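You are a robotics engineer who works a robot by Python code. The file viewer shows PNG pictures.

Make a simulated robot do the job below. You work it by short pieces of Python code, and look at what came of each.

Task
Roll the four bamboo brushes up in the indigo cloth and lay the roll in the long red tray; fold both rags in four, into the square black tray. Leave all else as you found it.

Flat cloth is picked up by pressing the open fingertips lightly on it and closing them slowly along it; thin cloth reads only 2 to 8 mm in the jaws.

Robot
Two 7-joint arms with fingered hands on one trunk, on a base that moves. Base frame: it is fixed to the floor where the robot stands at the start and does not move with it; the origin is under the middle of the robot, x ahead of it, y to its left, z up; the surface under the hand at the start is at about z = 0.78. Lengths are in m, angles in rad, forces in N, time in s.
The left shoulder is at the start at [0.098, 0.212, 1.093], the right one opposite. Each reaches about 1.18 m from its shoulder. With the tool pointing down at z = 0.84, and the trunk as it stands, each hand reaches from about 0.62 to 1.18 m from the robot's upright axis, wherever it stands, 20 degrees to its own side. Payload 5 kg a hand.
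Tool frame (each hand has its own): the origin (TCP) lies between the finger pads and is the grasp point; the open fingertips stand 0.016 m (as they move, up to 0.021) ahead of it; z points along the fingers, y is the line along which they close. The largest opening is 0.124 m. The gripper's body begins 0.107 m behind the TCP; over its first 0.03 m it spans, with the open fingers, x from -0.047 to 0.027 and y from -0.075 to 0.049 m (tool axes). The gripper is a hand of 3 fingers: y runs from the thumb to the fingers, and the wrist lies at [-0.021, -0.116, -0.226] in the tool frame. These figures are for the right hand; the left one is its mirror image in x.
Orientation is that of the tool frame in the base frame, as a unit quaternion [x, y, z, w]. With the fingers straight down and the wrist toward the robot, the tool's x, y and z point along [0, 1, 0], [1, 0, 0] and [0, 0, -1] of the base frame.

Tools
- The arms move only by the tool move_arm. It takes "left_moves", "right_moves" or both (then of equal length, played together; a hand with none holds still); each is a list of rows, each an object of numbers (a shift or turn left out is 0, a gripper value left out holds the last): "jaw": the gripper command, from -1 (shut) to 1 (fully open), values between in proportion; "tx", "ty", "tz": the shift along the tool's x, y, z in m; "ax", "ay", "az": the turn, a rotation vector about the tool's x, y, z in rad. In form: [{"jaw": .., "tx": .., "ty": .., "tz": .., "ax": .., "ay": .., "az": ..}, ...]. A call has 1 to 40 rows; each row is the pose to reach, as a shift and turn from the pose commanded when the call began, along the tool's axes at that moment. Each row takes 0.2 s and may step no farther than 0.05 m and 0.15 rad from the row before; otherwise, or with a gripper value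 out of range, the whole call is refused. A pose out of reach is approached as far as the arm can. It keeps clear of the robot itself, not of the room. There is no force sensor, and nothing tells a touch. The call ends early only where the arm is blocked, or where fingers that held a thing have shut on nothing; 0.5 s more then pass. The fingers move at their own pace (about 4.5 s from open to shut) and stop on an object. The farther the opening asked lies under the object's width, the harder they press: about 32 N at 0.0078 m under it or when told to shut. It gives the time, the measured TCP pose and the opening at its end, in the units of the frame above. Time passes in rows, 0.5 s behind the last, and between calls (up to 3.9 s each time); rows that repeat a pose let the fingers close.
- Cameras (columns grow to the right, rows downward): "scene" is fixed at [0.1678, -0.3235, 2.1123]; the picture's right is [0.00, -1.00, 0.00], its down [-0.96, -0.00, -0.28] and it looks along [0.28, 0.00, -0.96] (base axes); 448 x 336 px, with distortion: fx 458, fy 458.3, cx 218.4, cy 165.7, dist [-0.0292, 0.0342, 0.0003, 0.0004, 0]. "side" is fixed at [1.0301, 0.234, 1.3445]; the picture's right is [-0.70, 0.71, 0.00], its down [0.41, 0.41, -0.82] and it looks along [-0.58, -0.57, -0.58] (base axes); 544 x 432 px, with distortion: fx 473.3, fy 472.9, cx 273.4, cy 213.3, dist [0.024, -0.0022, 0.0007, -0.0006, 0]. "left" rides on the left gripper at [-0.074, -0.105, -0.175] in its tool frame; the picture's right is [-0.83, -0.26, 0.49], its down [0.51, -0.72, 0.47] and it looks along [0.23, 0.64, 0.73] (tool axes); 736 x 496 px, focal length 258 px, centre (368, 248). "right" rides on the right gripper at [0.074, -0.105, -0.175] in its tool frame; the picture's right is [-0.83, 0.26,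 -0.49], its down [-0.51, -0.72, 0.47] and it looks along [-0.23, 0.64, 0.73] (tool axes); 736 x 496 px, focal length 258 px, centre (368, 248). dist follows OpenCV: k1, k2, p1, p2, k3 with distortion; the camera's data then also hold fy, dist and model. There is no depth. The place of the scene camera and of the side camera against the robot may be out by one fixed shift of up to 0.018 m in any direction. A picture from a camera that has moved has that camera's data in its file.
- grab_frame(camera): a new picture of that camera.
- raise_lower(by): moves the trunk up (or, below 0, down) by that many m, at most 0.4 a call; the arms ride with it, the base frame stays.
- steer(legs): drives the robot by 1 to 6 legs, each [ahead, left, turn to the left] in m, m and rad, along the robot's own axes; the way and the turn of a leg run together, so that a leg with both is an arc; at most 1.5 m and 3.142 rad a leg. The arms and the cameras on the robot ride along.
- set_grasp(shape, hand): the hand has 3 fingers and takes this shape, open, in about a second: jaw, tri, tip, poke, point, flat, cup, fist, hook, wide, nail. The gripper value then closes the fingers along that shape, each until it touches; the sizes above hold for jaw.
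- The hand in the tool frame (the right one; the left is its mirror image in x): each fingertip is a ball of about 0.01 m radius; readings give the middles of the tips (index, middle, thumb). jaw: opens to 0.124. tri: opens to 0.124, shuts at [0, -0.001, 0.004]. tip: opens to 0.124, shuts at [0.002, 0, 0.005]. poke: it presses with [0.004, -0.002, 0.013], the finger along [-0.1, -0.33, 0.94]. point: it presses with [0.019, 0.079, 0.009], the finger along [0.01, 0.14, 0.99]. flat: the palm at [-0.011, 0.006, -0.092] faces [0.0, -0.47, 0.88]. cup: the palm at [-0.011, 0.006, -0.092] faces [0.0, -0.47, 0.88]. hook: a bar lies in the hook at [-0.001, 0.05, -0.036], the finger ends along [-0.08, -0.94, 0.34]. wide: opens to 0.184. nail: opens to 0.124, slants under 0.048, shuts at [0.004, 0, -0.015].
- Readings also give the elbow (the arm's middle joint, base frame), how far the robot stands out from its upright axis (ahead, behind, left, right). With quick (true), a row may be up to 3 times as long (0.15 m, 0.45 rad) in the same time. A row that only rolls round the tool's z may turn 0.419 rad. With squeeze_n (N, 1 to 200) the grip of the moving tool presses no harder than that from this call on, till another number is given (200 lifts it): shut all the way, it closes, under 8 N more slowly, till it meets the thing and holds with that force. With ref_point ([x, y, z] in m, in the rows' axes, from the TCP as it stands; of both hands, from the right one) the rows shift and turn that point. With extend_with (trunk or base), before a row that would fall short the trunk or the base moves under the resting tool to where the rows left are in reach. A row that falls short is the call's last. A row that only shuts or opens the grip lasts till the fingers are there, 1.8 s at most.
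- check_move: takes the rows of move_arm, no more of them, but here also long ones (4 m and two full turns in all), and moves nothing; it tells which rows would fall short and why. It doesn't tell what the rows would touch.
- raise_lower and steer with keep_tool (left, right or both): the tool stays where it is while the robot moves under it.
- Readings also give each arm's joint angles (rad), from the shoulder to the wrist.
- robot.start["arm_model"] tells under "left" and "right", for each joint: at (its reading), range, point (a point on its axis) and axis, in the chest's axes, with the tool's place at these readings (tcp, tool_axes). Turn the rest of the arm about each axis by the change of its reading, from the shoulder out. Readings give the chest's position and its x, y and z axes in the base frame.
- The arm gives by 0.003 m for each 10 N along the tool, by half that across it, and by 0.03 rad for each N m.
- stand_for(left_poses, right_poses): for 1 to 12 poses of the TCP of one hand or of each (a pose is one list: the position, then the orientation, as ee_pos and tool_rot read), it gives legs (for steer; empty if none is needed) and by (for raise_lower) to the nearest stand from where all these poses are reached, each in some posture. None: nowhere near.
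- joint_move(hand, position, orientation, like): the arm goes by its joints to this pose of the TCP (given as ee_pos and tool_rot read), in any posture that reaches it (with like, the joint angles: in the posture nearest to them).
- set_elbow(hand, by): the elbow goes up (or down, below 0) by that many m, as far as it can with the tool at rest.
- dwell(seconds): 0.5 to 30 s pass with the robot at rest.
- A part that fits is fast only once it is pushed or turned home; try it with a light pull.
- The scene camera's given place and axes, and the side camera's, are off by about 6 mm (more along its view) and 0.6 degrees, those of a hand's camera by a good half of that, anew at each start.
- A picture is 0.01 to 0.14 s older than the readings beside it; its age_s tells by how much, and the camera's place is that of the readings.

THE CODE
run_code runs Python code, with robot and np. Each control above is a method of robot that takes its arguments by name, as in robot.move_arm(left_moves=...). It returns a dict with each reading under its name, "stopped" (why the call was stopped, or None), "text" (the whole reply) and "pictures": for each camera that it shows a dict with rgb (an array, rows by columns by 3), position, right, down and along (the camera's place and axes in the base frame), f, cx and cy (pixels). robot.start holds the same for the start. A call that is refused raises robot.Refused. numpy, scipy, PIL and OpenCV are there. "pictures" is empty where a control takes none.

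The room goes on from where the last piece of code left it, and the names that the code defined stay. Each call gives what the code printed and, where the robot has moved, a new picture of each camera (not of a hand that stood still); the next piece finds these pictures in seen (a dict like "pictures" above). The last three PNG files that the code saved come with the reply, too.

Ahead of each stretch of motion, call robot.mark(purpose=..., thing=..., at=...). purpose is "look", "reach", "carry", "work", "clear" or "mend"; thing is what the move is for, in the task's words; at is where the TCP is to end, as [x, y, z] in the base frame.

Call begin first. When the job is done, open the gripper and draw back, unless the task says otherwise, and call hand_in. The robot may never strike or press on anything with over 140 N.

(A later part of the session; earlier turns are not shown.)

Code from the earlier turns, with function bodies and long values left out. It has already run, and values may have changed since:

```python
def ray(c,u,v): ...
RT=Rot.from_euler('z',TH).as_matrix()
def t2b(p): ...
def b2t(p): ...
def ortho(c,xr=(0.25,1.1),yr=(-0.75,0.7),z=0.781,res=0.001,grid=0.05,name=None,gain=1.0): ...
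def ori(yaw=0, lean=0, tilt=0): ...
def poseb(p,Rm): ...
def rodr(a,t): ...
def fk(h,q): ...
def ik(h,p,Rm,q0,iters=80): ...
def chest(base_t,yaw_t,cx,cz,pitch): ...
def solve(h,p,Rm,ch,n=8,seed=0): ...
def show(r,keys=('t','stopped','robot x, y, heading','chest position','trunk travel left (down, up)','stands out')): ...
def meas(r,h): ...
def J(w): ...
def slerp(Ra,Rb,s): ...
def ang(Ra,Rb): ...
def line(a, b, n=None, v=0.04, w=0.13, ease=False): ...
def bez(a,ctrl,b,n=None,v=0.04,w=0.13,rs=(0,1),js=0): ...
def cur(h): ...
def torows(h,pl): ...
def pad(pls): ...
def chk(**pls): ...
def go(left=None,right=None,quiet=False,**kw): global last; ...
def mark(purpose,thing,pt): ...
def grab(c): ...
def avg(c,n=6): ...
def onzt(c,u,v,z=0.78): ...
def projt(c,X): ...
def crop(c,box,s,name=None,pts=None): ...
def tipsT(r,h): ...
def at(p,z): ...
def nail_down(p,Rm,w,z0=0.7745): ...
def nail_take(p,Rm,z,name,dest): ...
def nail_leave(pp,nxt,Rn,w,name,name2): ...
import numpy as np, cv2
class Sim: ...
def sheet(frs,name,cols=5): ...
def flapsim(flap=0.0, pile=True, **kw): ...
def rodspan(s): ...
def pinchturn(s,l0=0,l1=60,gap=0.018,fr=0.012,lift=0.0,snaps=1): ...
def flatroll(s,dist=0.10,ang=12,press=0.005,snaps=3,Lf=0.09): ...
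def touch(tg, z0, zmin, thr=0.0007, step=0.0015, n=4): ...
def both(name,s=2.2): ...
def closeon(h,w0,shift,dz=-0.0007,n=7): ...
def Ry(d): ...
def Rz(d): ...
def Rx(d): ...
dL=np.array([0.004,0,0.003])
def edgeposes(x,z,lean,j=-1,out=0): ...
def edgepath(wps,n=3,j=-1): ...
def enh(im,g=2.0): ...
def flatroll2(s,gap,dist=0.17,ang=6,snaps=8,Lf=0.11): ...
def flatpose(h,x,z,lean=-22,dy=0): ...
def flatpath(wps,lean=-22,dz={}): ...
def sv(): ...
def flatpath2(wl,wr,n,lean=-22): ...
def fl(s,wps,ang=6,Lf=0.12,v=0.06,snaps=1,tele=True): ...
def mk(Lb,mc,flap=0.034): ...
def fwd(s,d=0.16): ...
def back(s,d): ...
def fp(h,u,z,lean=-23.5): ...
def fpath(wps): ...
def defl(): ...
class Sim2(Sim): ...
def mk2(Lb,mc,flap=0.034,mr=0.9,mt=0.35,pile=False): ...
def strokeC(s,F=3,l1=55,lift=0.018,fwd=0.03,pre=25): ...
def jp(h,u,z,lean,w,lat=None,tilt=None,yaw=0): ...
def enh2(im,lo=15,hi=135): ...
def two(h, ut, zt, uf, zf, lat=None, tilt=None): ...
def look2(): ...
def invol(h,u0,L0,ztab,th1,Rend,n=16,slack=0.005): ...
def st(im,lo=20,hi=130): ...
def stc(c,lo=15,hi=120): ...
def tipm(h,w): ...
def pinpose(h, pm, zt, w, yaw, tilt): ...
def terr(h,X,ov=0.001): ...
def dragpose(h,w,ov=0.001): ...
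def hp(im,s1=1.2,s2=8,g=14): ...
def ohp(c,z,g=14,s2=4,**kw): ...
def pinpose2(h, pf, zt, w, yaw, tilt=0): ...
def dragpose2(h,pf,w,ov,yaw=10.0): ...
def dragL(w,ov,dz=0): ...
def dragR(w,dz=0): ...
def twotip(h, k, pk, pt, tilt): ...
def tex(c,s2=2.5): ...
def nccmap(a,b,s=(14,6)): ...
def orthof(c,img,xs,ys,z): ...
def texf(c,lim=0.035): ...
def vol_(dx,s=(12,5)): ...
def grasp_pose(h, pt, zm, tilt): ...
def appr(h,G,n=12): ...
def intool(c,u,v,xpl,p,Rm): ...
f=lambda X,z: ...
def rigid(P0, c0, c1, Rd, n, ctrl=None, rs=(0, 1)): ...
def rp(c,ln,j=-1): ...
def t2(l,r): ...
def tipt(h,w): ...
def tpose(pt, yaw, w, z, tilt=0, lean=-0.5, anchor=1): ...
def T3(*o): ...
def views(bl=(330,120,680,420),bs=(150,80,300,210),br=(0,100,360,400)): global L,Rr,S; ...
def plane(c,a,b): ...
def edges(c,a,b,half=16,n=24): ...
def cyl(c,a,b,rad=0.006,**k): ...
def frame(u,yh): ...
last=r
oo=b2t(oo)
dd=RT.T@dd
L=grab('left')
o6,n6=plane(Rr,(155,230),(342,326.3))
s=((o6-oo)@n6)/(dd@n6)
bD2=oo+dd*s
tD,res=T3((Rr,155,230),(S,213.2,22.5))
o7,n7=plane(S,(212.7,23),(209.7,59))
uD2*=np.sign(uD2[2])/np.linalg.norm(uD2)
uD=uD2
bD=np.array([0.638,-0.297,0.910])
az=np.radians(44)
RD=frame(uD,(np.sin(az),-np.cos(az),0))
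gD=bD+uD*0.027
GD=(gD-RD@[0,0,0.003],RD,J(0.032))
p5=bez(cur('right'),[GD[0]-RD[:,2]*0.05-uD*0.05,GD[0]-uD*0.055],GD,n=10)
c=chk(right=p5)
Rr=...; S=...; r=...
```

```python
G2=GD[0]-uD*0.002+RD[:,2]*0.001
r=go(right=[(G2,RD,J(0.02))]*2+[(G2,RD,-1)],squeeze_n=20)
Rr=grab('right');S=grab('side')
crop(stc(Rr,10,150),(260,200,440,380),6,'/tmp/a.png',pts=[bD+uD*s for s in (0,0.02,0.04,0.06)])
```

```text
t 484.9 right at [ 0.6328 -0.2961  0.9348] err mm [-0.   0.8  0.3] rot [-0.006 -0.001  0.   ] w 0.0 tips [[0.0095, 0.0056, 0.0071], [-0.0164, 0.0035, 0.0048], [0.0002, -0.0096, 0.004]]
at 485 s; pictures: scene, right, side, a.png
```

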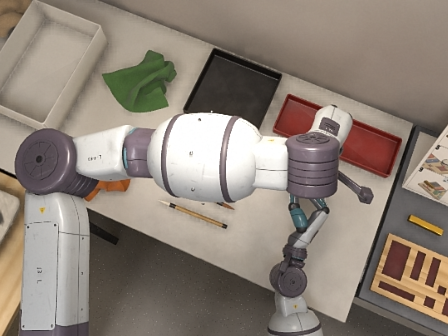

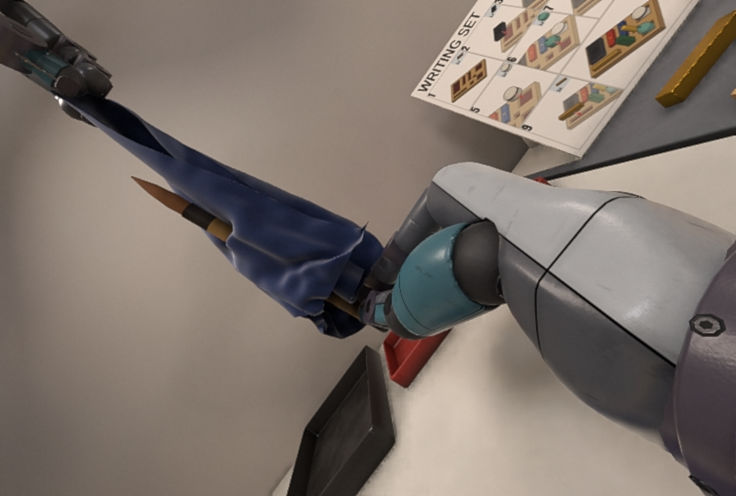

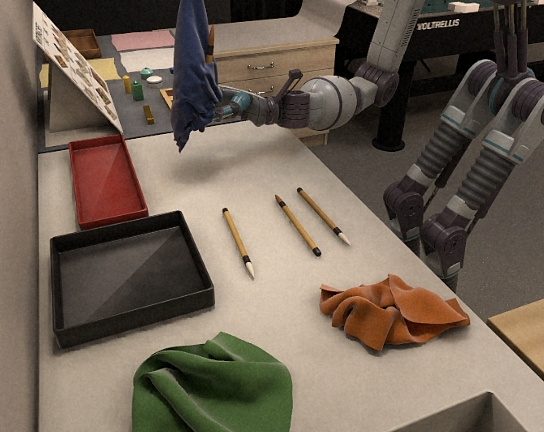

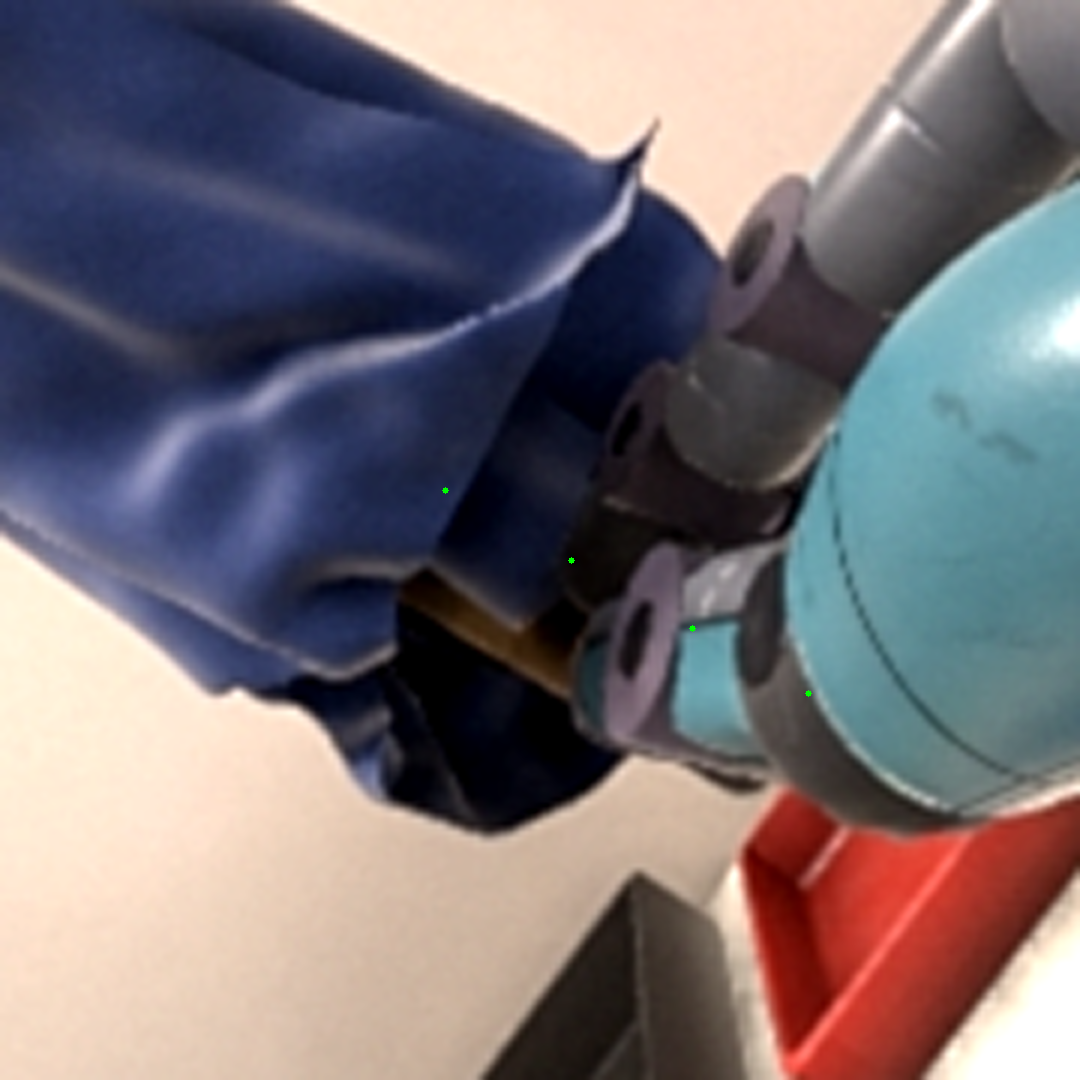

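```python
G3=G2+RD[:,2]*0.007
r=go(right=[(G2,RD,J(0.02)),(G2,RD,J(0.028)),(G2,RD,J(0.028)),(G2+RD[:,2]*0.003,RD,J(0.028)),(G3,RD,J(0.028)),(G3,RD,J(0.028))])
Rr=avg('right',3);S=avg('side',4);L=avg('left',3)
tp=tipsT(r,'right')
crop(stc(Rr,10,150),(120,150,440,380),4,'/tmp/a.png',pts=tp)
crop(stc(S,10,150),(180,10,260,140),9,'/tmp/b.png',pts=tp)
crop(stc(L,10,150),(380,320,520,420),8,'/tmp/c.png',pts=tp+dL)
```

```text
t 489.5 right at [ 0.6382 -0.2913  0.9353] err mm [0.3 0.8 0.3] rot [-0.006 -0.001  0.   ] w 0.0247 tips [[0.0091, 0.0234, 0.0059], [-0.0165, 0.0236, 0.0052], [-0.0001, -0.0246, 0.0037]]
at 490 s; pictures: scene, right, side, a.png, b.png, c.png
```

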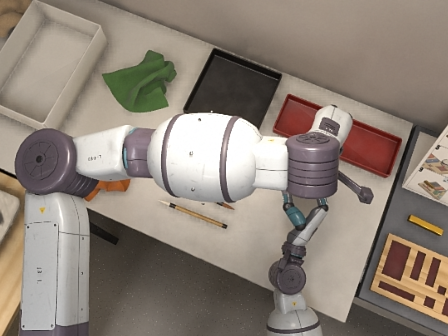

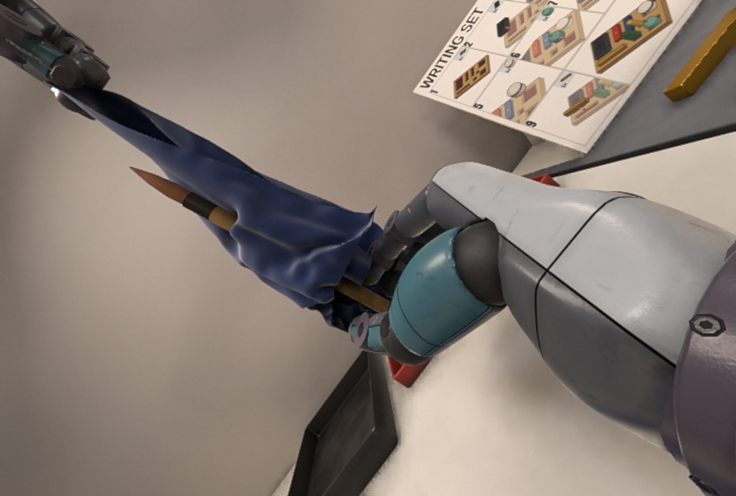

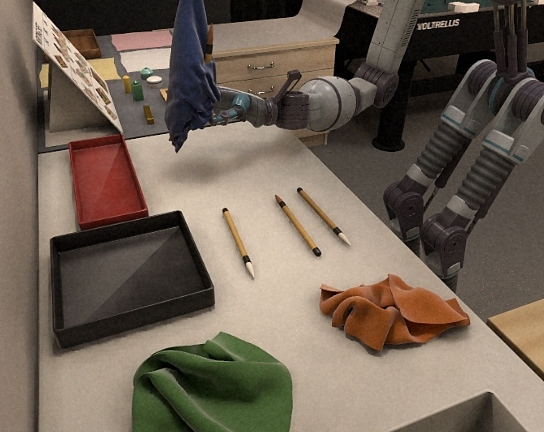

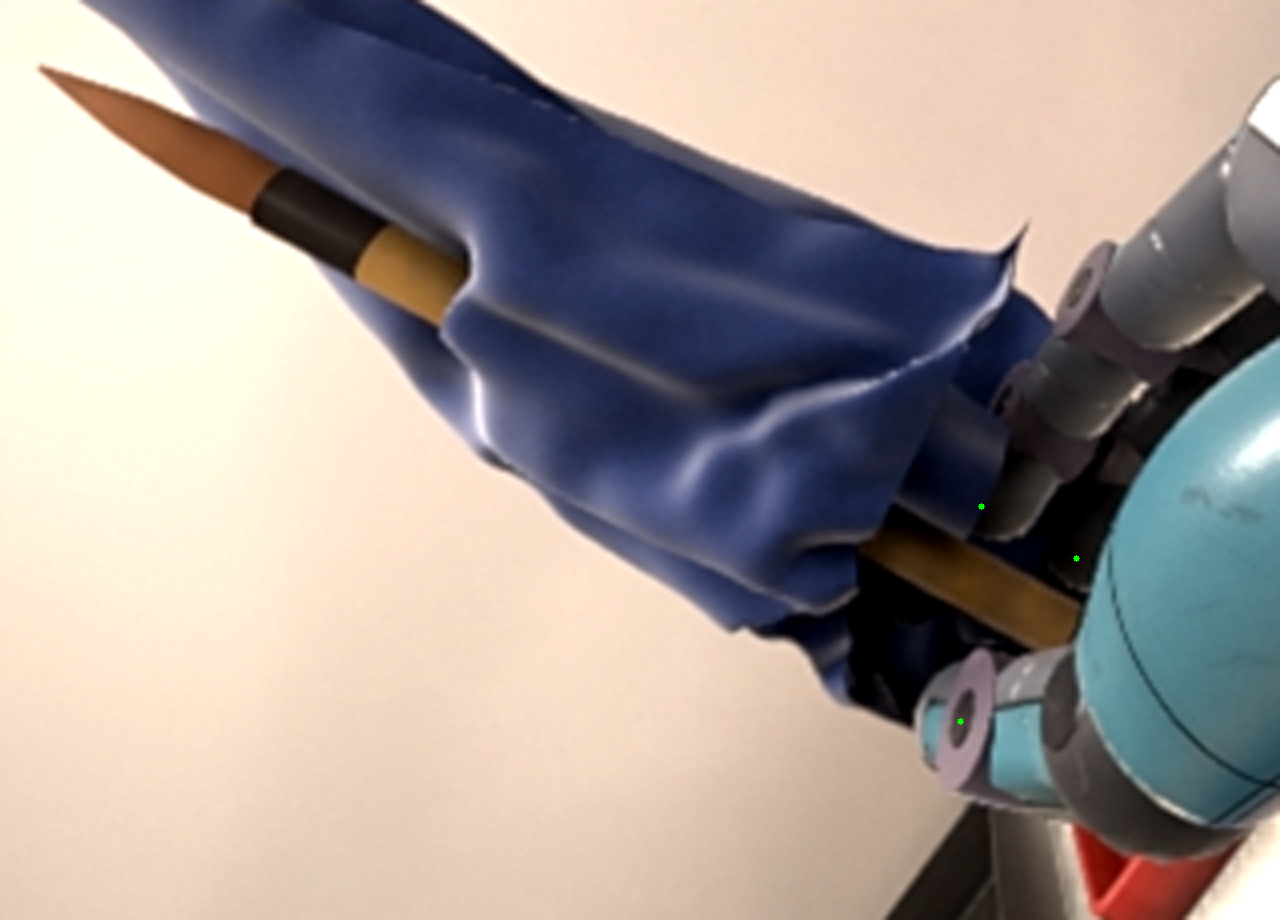

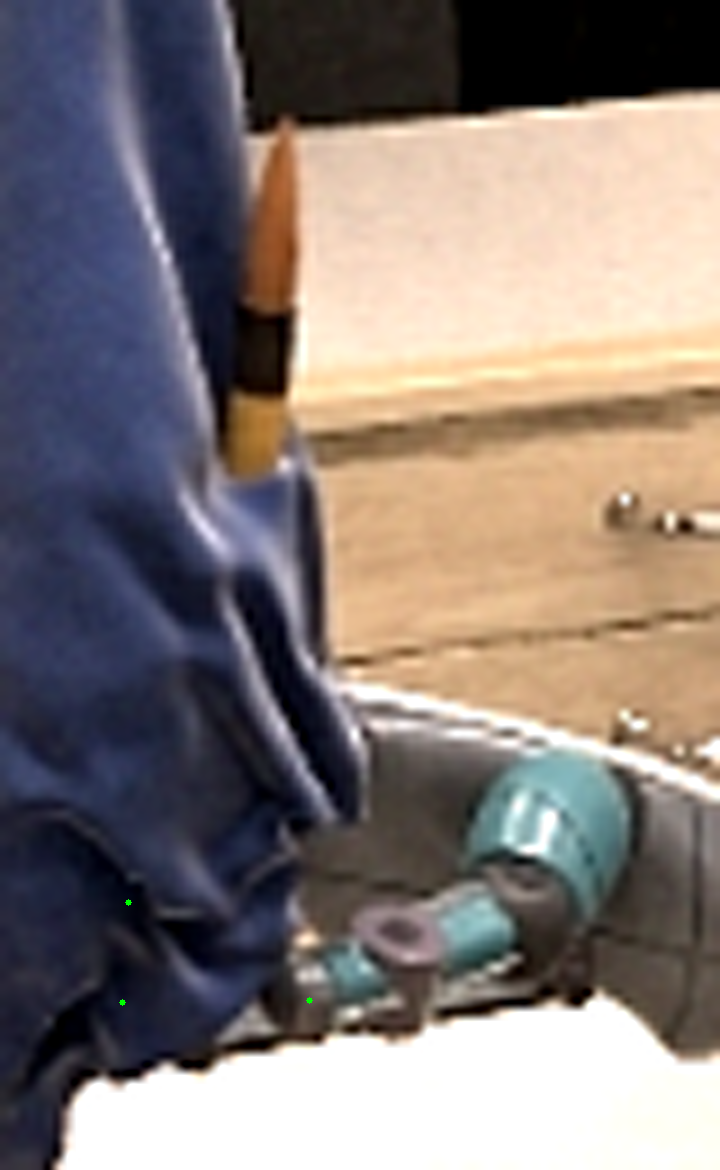

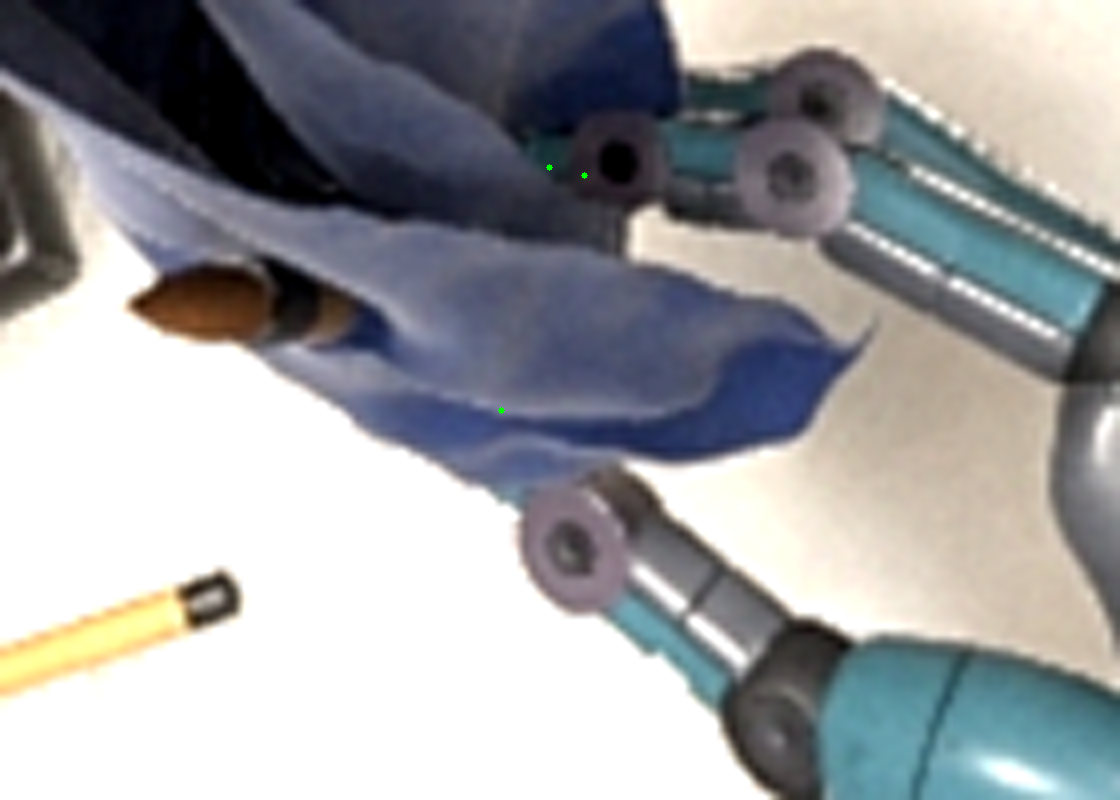

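```python
def linetool(h,pa,pb):
    (oa,na),(ob,nb)=pa,pb;p,Rm=meas(last,h)
    A=np.array([na@Rm,nb@Rm]);b=np.array([na@(oa-p),nb@(ob-p)])
    return [np.r_[x,np.linalg.solve(A[:,1:],b-A[:,0]*x)].round(4) for x in (-0.016,0.0,0.009,0.12,0.19)]
pa=plane(Rr,(129.6-2,166.2+2.5),(120+1000/4-.5-2,150+600/4-.5+2.5));pb=plane(S,(211.3+1,22.5),(207.4+1,61.2))
print(linetool('right',pa,pb))
print(T3((Rr,129.6,166.2),(L,396,357.6)),T3((Rr,212,211.5),(L,418.5,358)))
p,Rm=meas(last,'right');a=T3((Rr,129.6,166.2),(L,396,357.6))[0];b=T3((Rr,213.5,212.5),(L,417,357.5))[0];print(Rm.T@(a-p),Rm.T@(b-p))
for (u_,v_),hw in (((222,217),14),((368,299),14)):
    E=edges(Rr,(u_-4,v_-2.2),(u_+4,v_+2.2),half=hw,n=6);o_,n1=plane(Rr,*E[0]);m=np.mean(E[1],0);d=RT.T@ray(Rr,*m)[1];print('ang width',np.arcsin(abs(n1@d)))
print(np.linalg.norm(b-o_),np.linalg.norm(p+Rm@[0.005,0,0.003]-o_))
```

```text
[array([-0.016 ,  0.0014,  0.0056]), array([0.    , 0.0013, 0.0053]), array([0.009 , 0.0013, 0.0051]), array([0.12  , 0.0006, 0.0028]), array([0.19  , 0.0002, 0.0013])]
(array([ 0.6136, -0.2764,  1.1277]), [0.0028, 0.0028]) (array([ 0.6207, -0.2816,  1.0703]), [0.0018, 0.0018])
[0.1945 0.0018 0.0051] [0.136  0.0019 0.0047]
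ang width 0.05787423962593973
ang width 0.061708951313658056
0.21856395686172722 0.21755844855384468
at 490 s; pictures: none, as the robot has not moved
```

```python
G4=G3+RD[:,2]*0.011-RD[:,1]*0.004-uD*0.001
r=go(right=line(cur('right'),(G4,RD,J(0.028)),n=3,ease=True))
Rr=avg('right',2);S=avg('side',3);L=avg('left',2)
tp=tipsT(r,'right')
crop(stc(Rr,10,150),(120,150,440,380),4,'/tmp/a.png',pts=tp)
crop(stc(S,10,150),(180,10,260,140),9,'/tmp/b.png',pts=tp)
crop(stc(L,10,150),(380,320,520,420),8,'/tmp/c.png',pts=tp+dL)
```

```text
t 490.9 right at [ 0.6432 -0.2812  0.9342] err mm [0.1 0.5 0. ] rot [-0.006 -0.001  0.   ] w 0.0247 tips [[0.0091, 0.0234, 0.0059], [-0.0165, 0.0236, 0.0052], [-0.0001, -0.0246, 0.0037]]
at 492 s; pictures: scene, right, side, a.png, b.png, c.png
```

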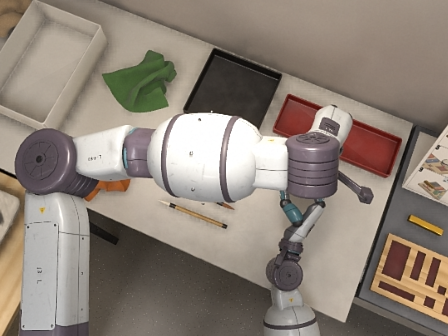

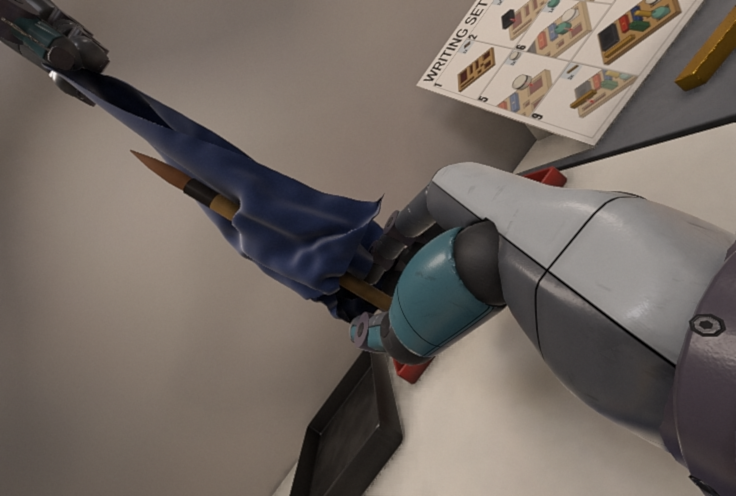

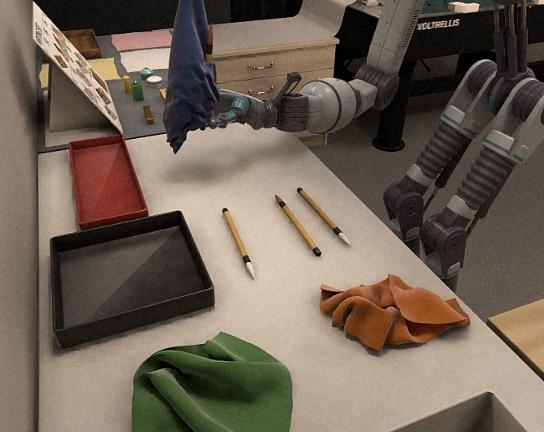

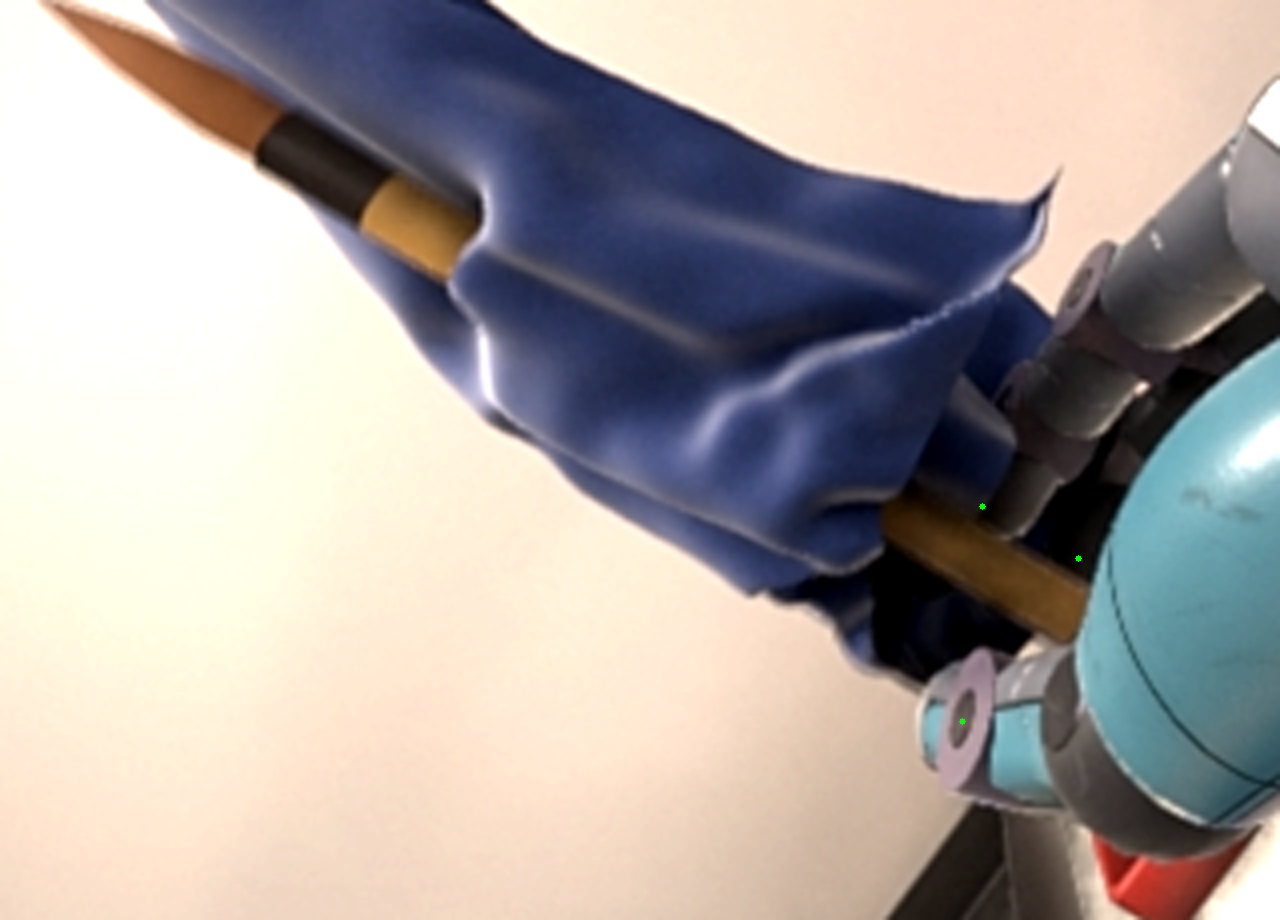

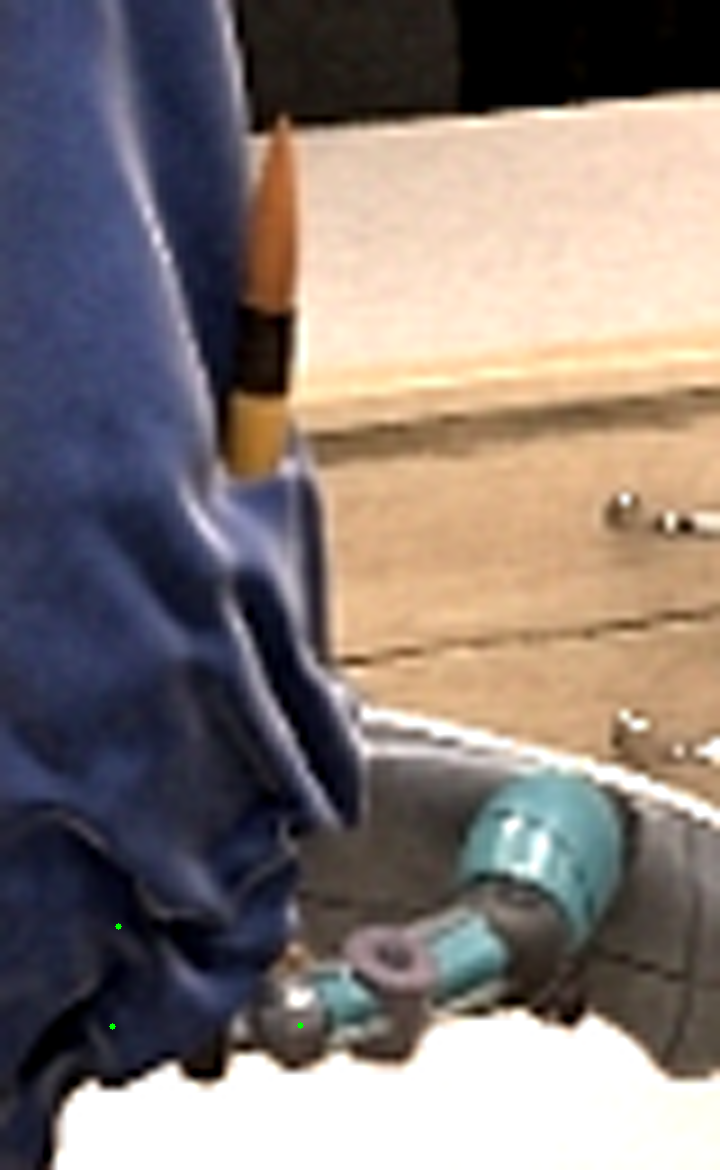

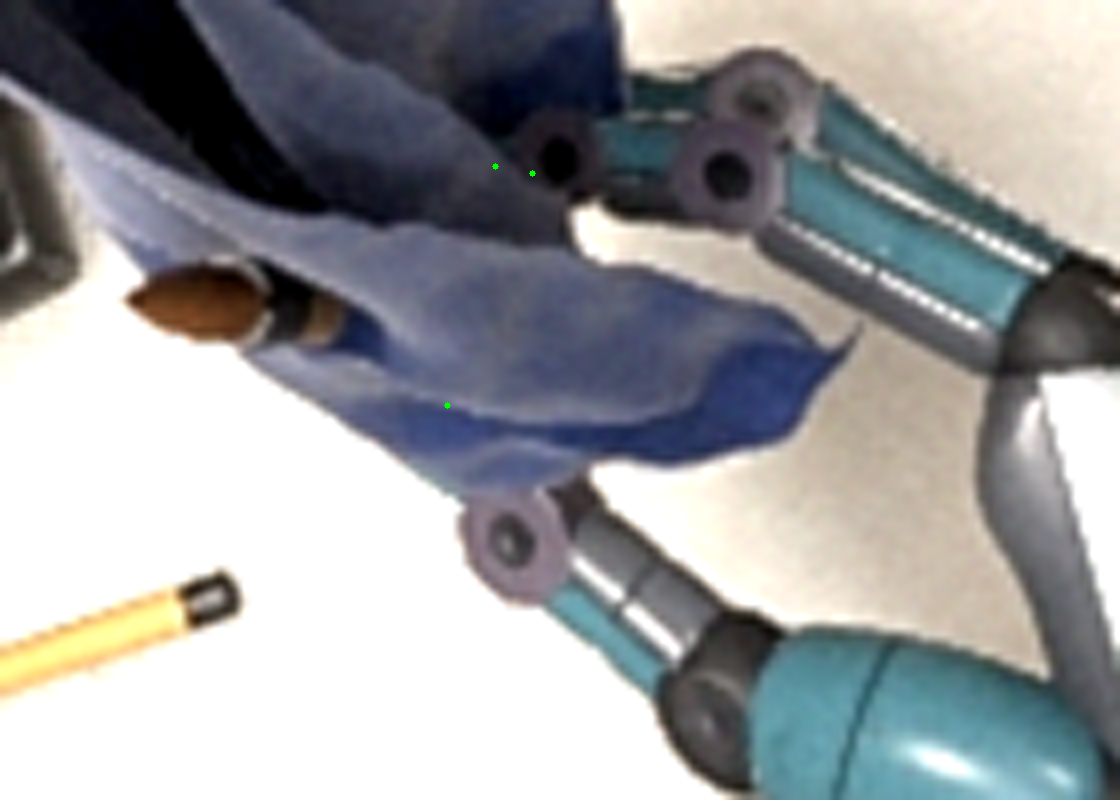

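```python
yv=RD[:,1]
r=go(right=[(G4+yv*0.002,RD,J(0.022)),(G4+yv*0.004,RD,J(0.017)),(G4+yv*0.006,RD,J(0.013)),(G4+yv*0.007,RD,-1),(G4+yv*0.007,RD,-1)],squeeze_n=12)
Rr=grab('right');S=grab('side')
crop(stc(Rr,10,150),(120,130,440,380),4,'/tmp/a.png')
crop(stc(S,10,150),(180,10,260,140),9,'/tmp/b.png')
```

```text
t 493.1 right at [ 0.6475 -0.2866  0.935 ] err mm [-0.4  0.  -0.2] rot [-0.006 -0.001  0.   ] w 0.0 tips [[0.0089, 0.0084, 0.0065], [-0.0164, 0.0077, 0.0045], [-0.0005, -0.0101, 0.0034]]
at 494 s; pictures: scene, right, side, a.png, b.png
```

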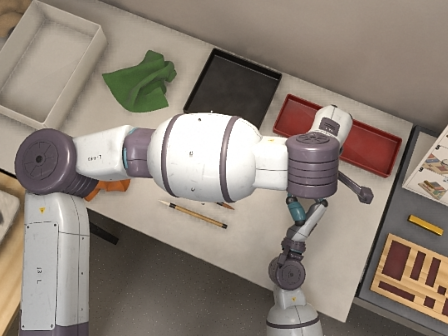

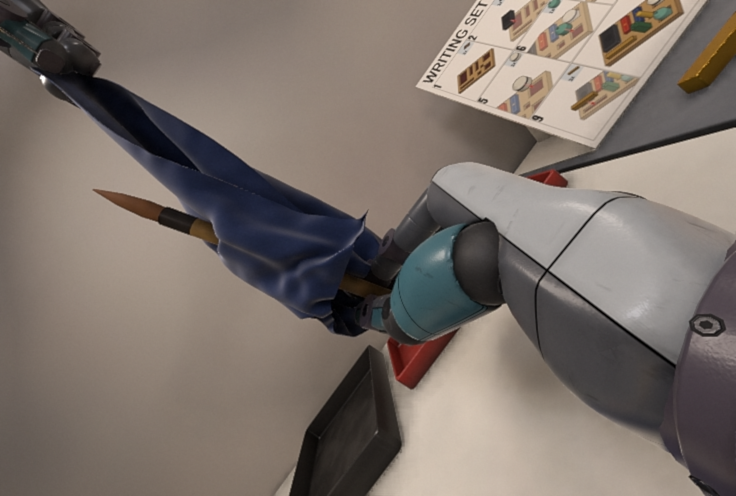

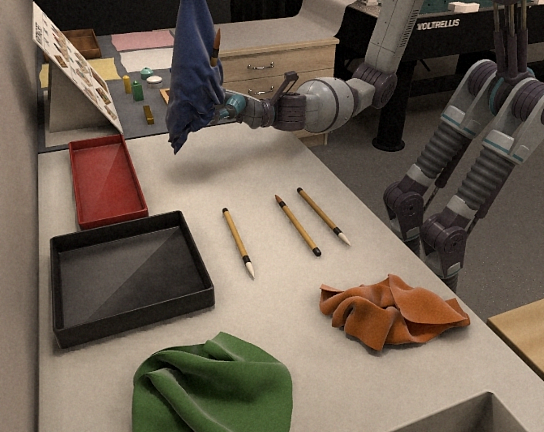

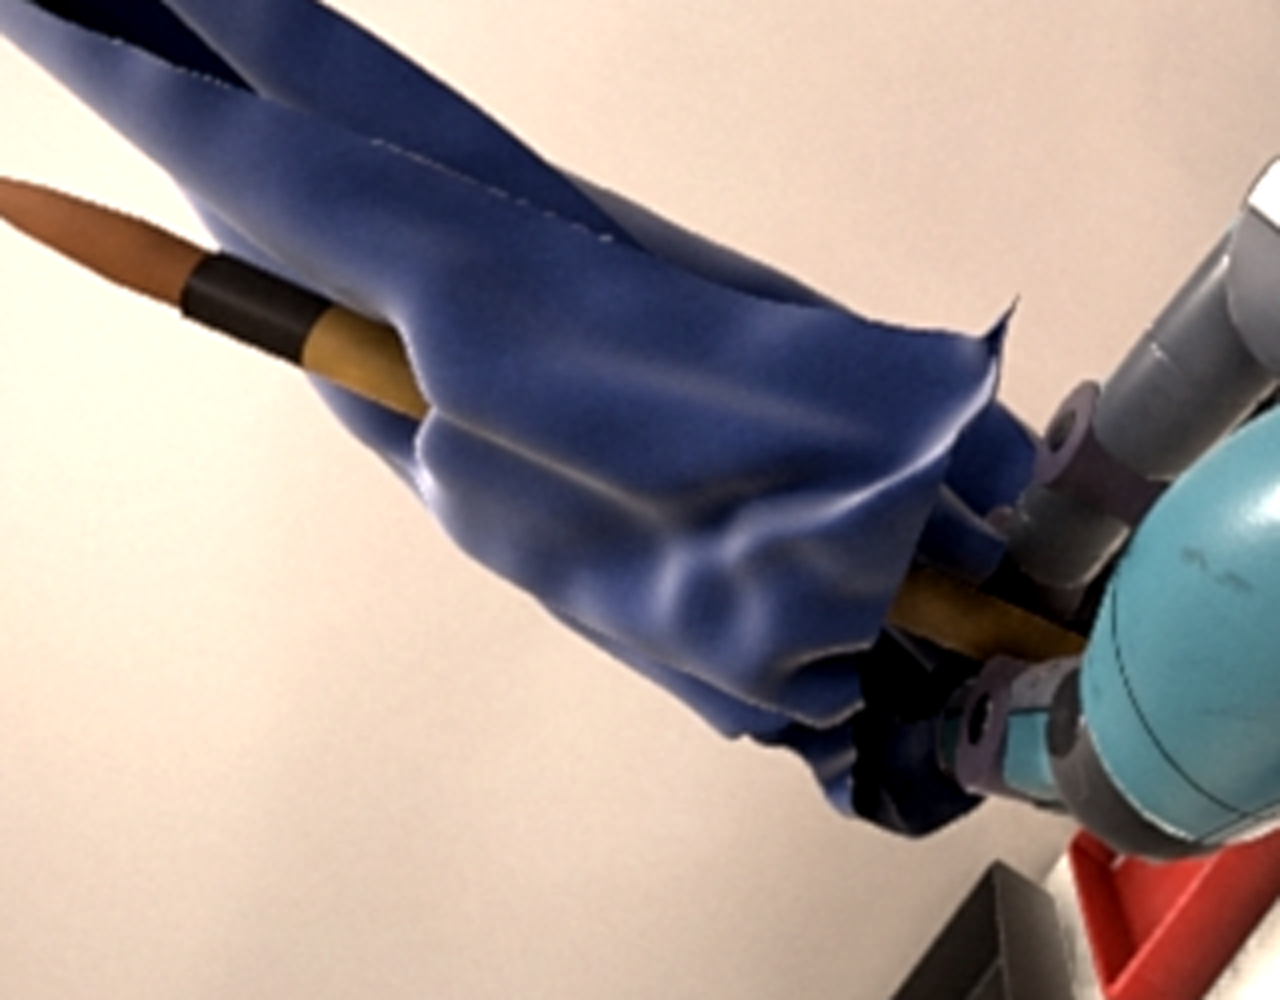

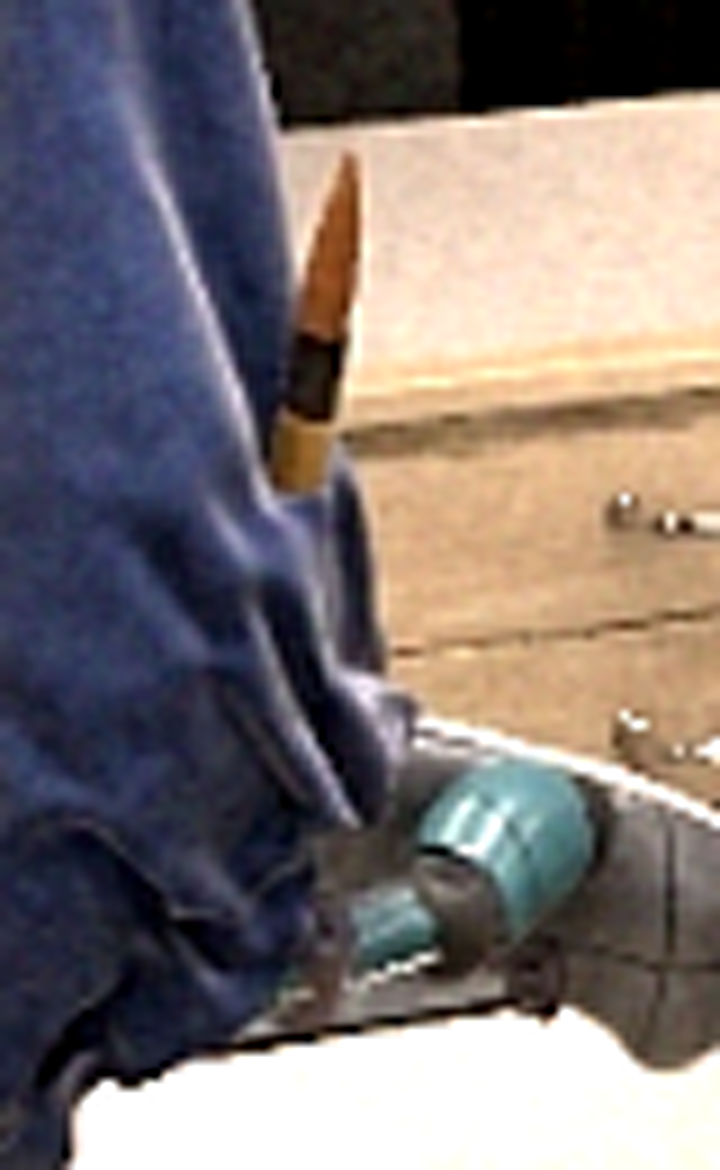

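```python
p,Rm,j=cur('left')
tg=(p+[0,0.003,0.03],Rm,-1)
c=chk(left=line(cur('left'),(p+[0,0,0.17],Rm,-1)))
mark('mend','bamboo brush',tg[0])
r=go(left=line(cur('left'),tg,n=5,ease=True))
print(r['right_width'],r['right_fingertips'])
Rr=grab('right');S=grab('side')
crop(stc(Rr,10,150),(60,100,440,380),3,'/tmp/a.png')
crop(stc(S,10,150),(160,0,260,150),8,'/tmp/b.png')
```

```text
CHECK every row is in reach
left fingertips at the last pose, as now bent (base frame): [[0.47, -0.535, 1.381], [0.48, -0.514, 1.381], [0.464, -0.523, 1.386]]
t 497.4 left at [ 0.6349 -0.2919  1.2446] err mm [-0.1  0.1 -0.4] rot [-0.002  0.001 -0.   ] w 0.0042 tips [[-0.0068, 0.0102, 0.004], [0.0161, 0.0112, 0.0045], [0.0019, 0.0005, -0.0004]]
0.0 [[0.0078, 0.0059, 0.0061], [-0.016, 0.0018, 0.0022], [-0.001, -0.01, 0.0046]]
at 498 s; pictures: scene, left, side, a.png, b.png
```

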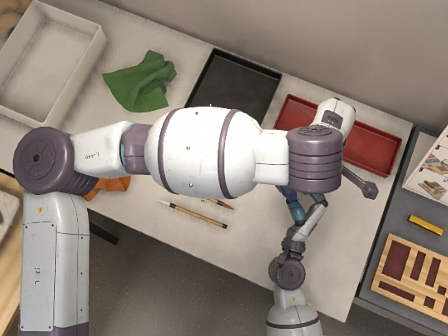

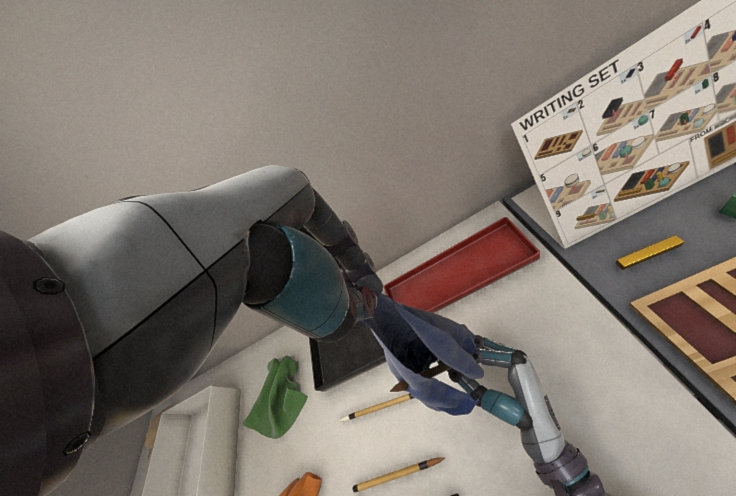

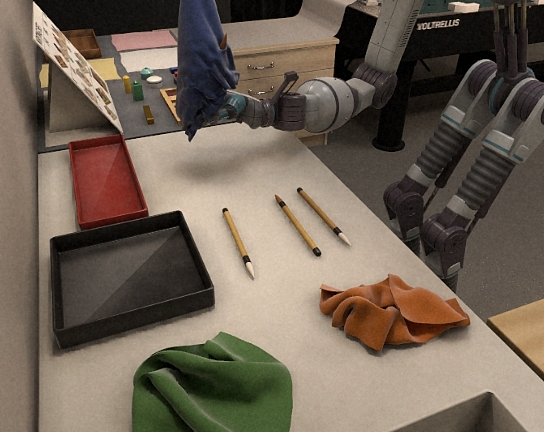

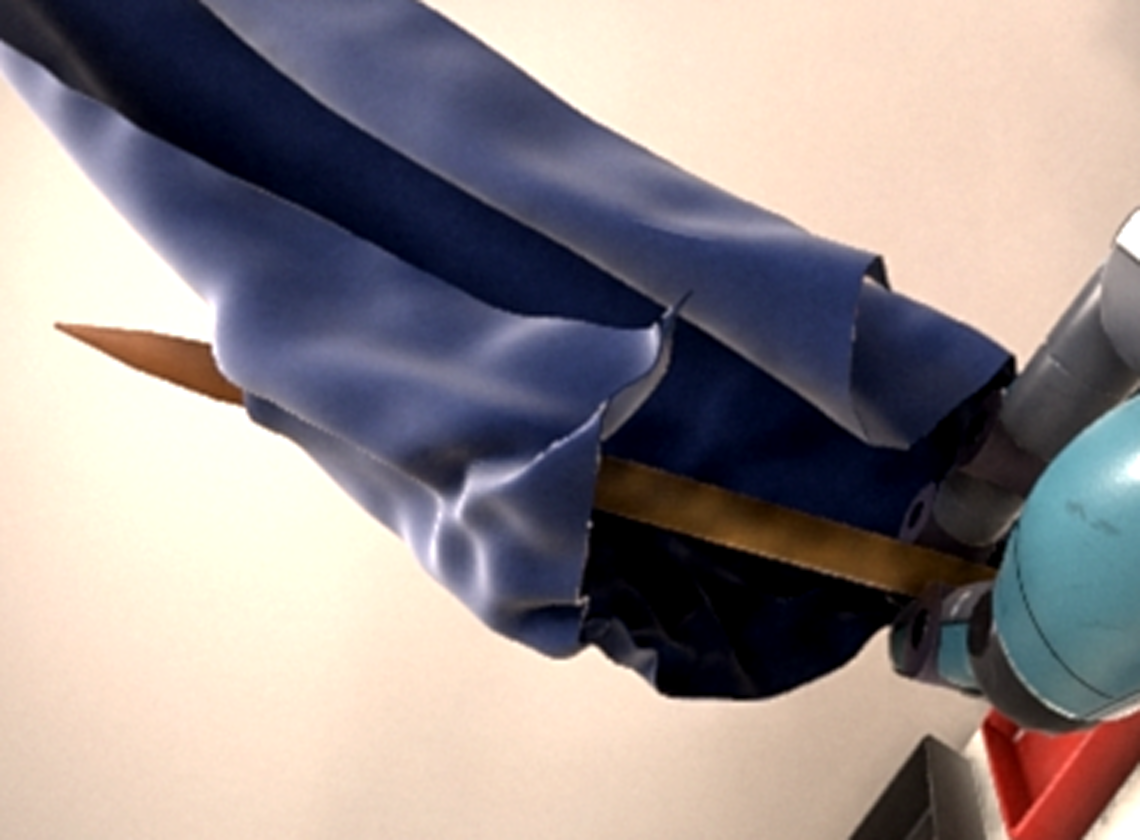

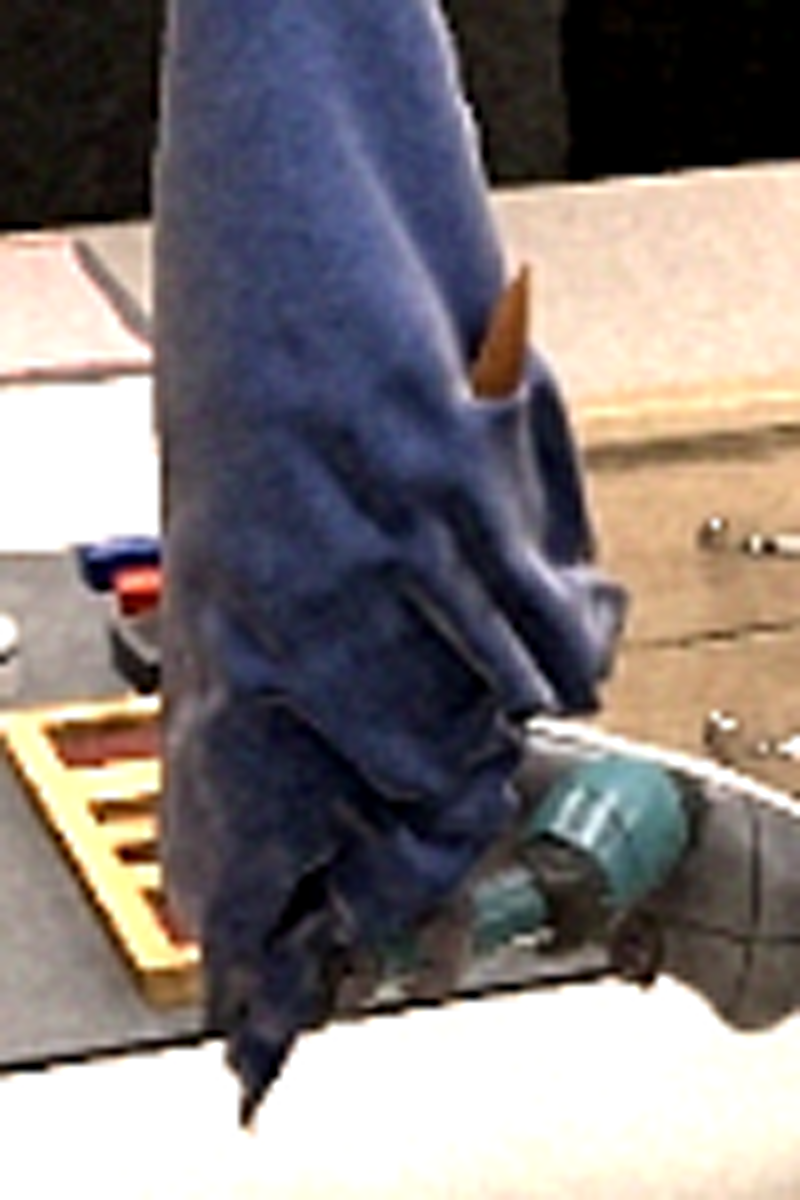

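```python
p,Rm,j=cur('left')
tg=(p+[0.0,0.008,0.05],Rm,-1)
pr0,Rr0,_=cur('right')
r=go(left=line(cur('left'),tg,n=6,ease=True),right=line(cur('right'),(pr0+[0.0,-0.006,-0.012],Rr0,-1),n=6,ease=True))
Rr=grab('right');S=grab('side');L=grab('left')
crop(stc(Rr,10,150),(20,60,440,400),3,'/tmp/a.png')
crop(stc(S,10,150),(160,0,260,150),8,'/tmp/b.png')
```

```text
t 502.6 left at [ 0.6352 -0.2834  1.2944] err mm [ 0.2  0.6 -0.6] rot [-0.003  0.004 -0.   ] w 0.0042 tips [[-0.0068, 0.0102, 0.004], [0.0161, 0.0112, 0.0045], [0.0019, 0.0005, -0.0004]]
t 502.6 right at [ 0.6481 -0.2923  0.9226] err mm [ 0.2  0.3 -0.6] rot [-0.003  0.001 -0.001] w 0.0 tips [[0.0078, 0.0059, 0.0061], [-0.0157, 0.0007, 0.0032], [-0.001, -0.01, 0.0046]]
at 503 s; pictures: scene, right, left, side, a.png, b.png
```

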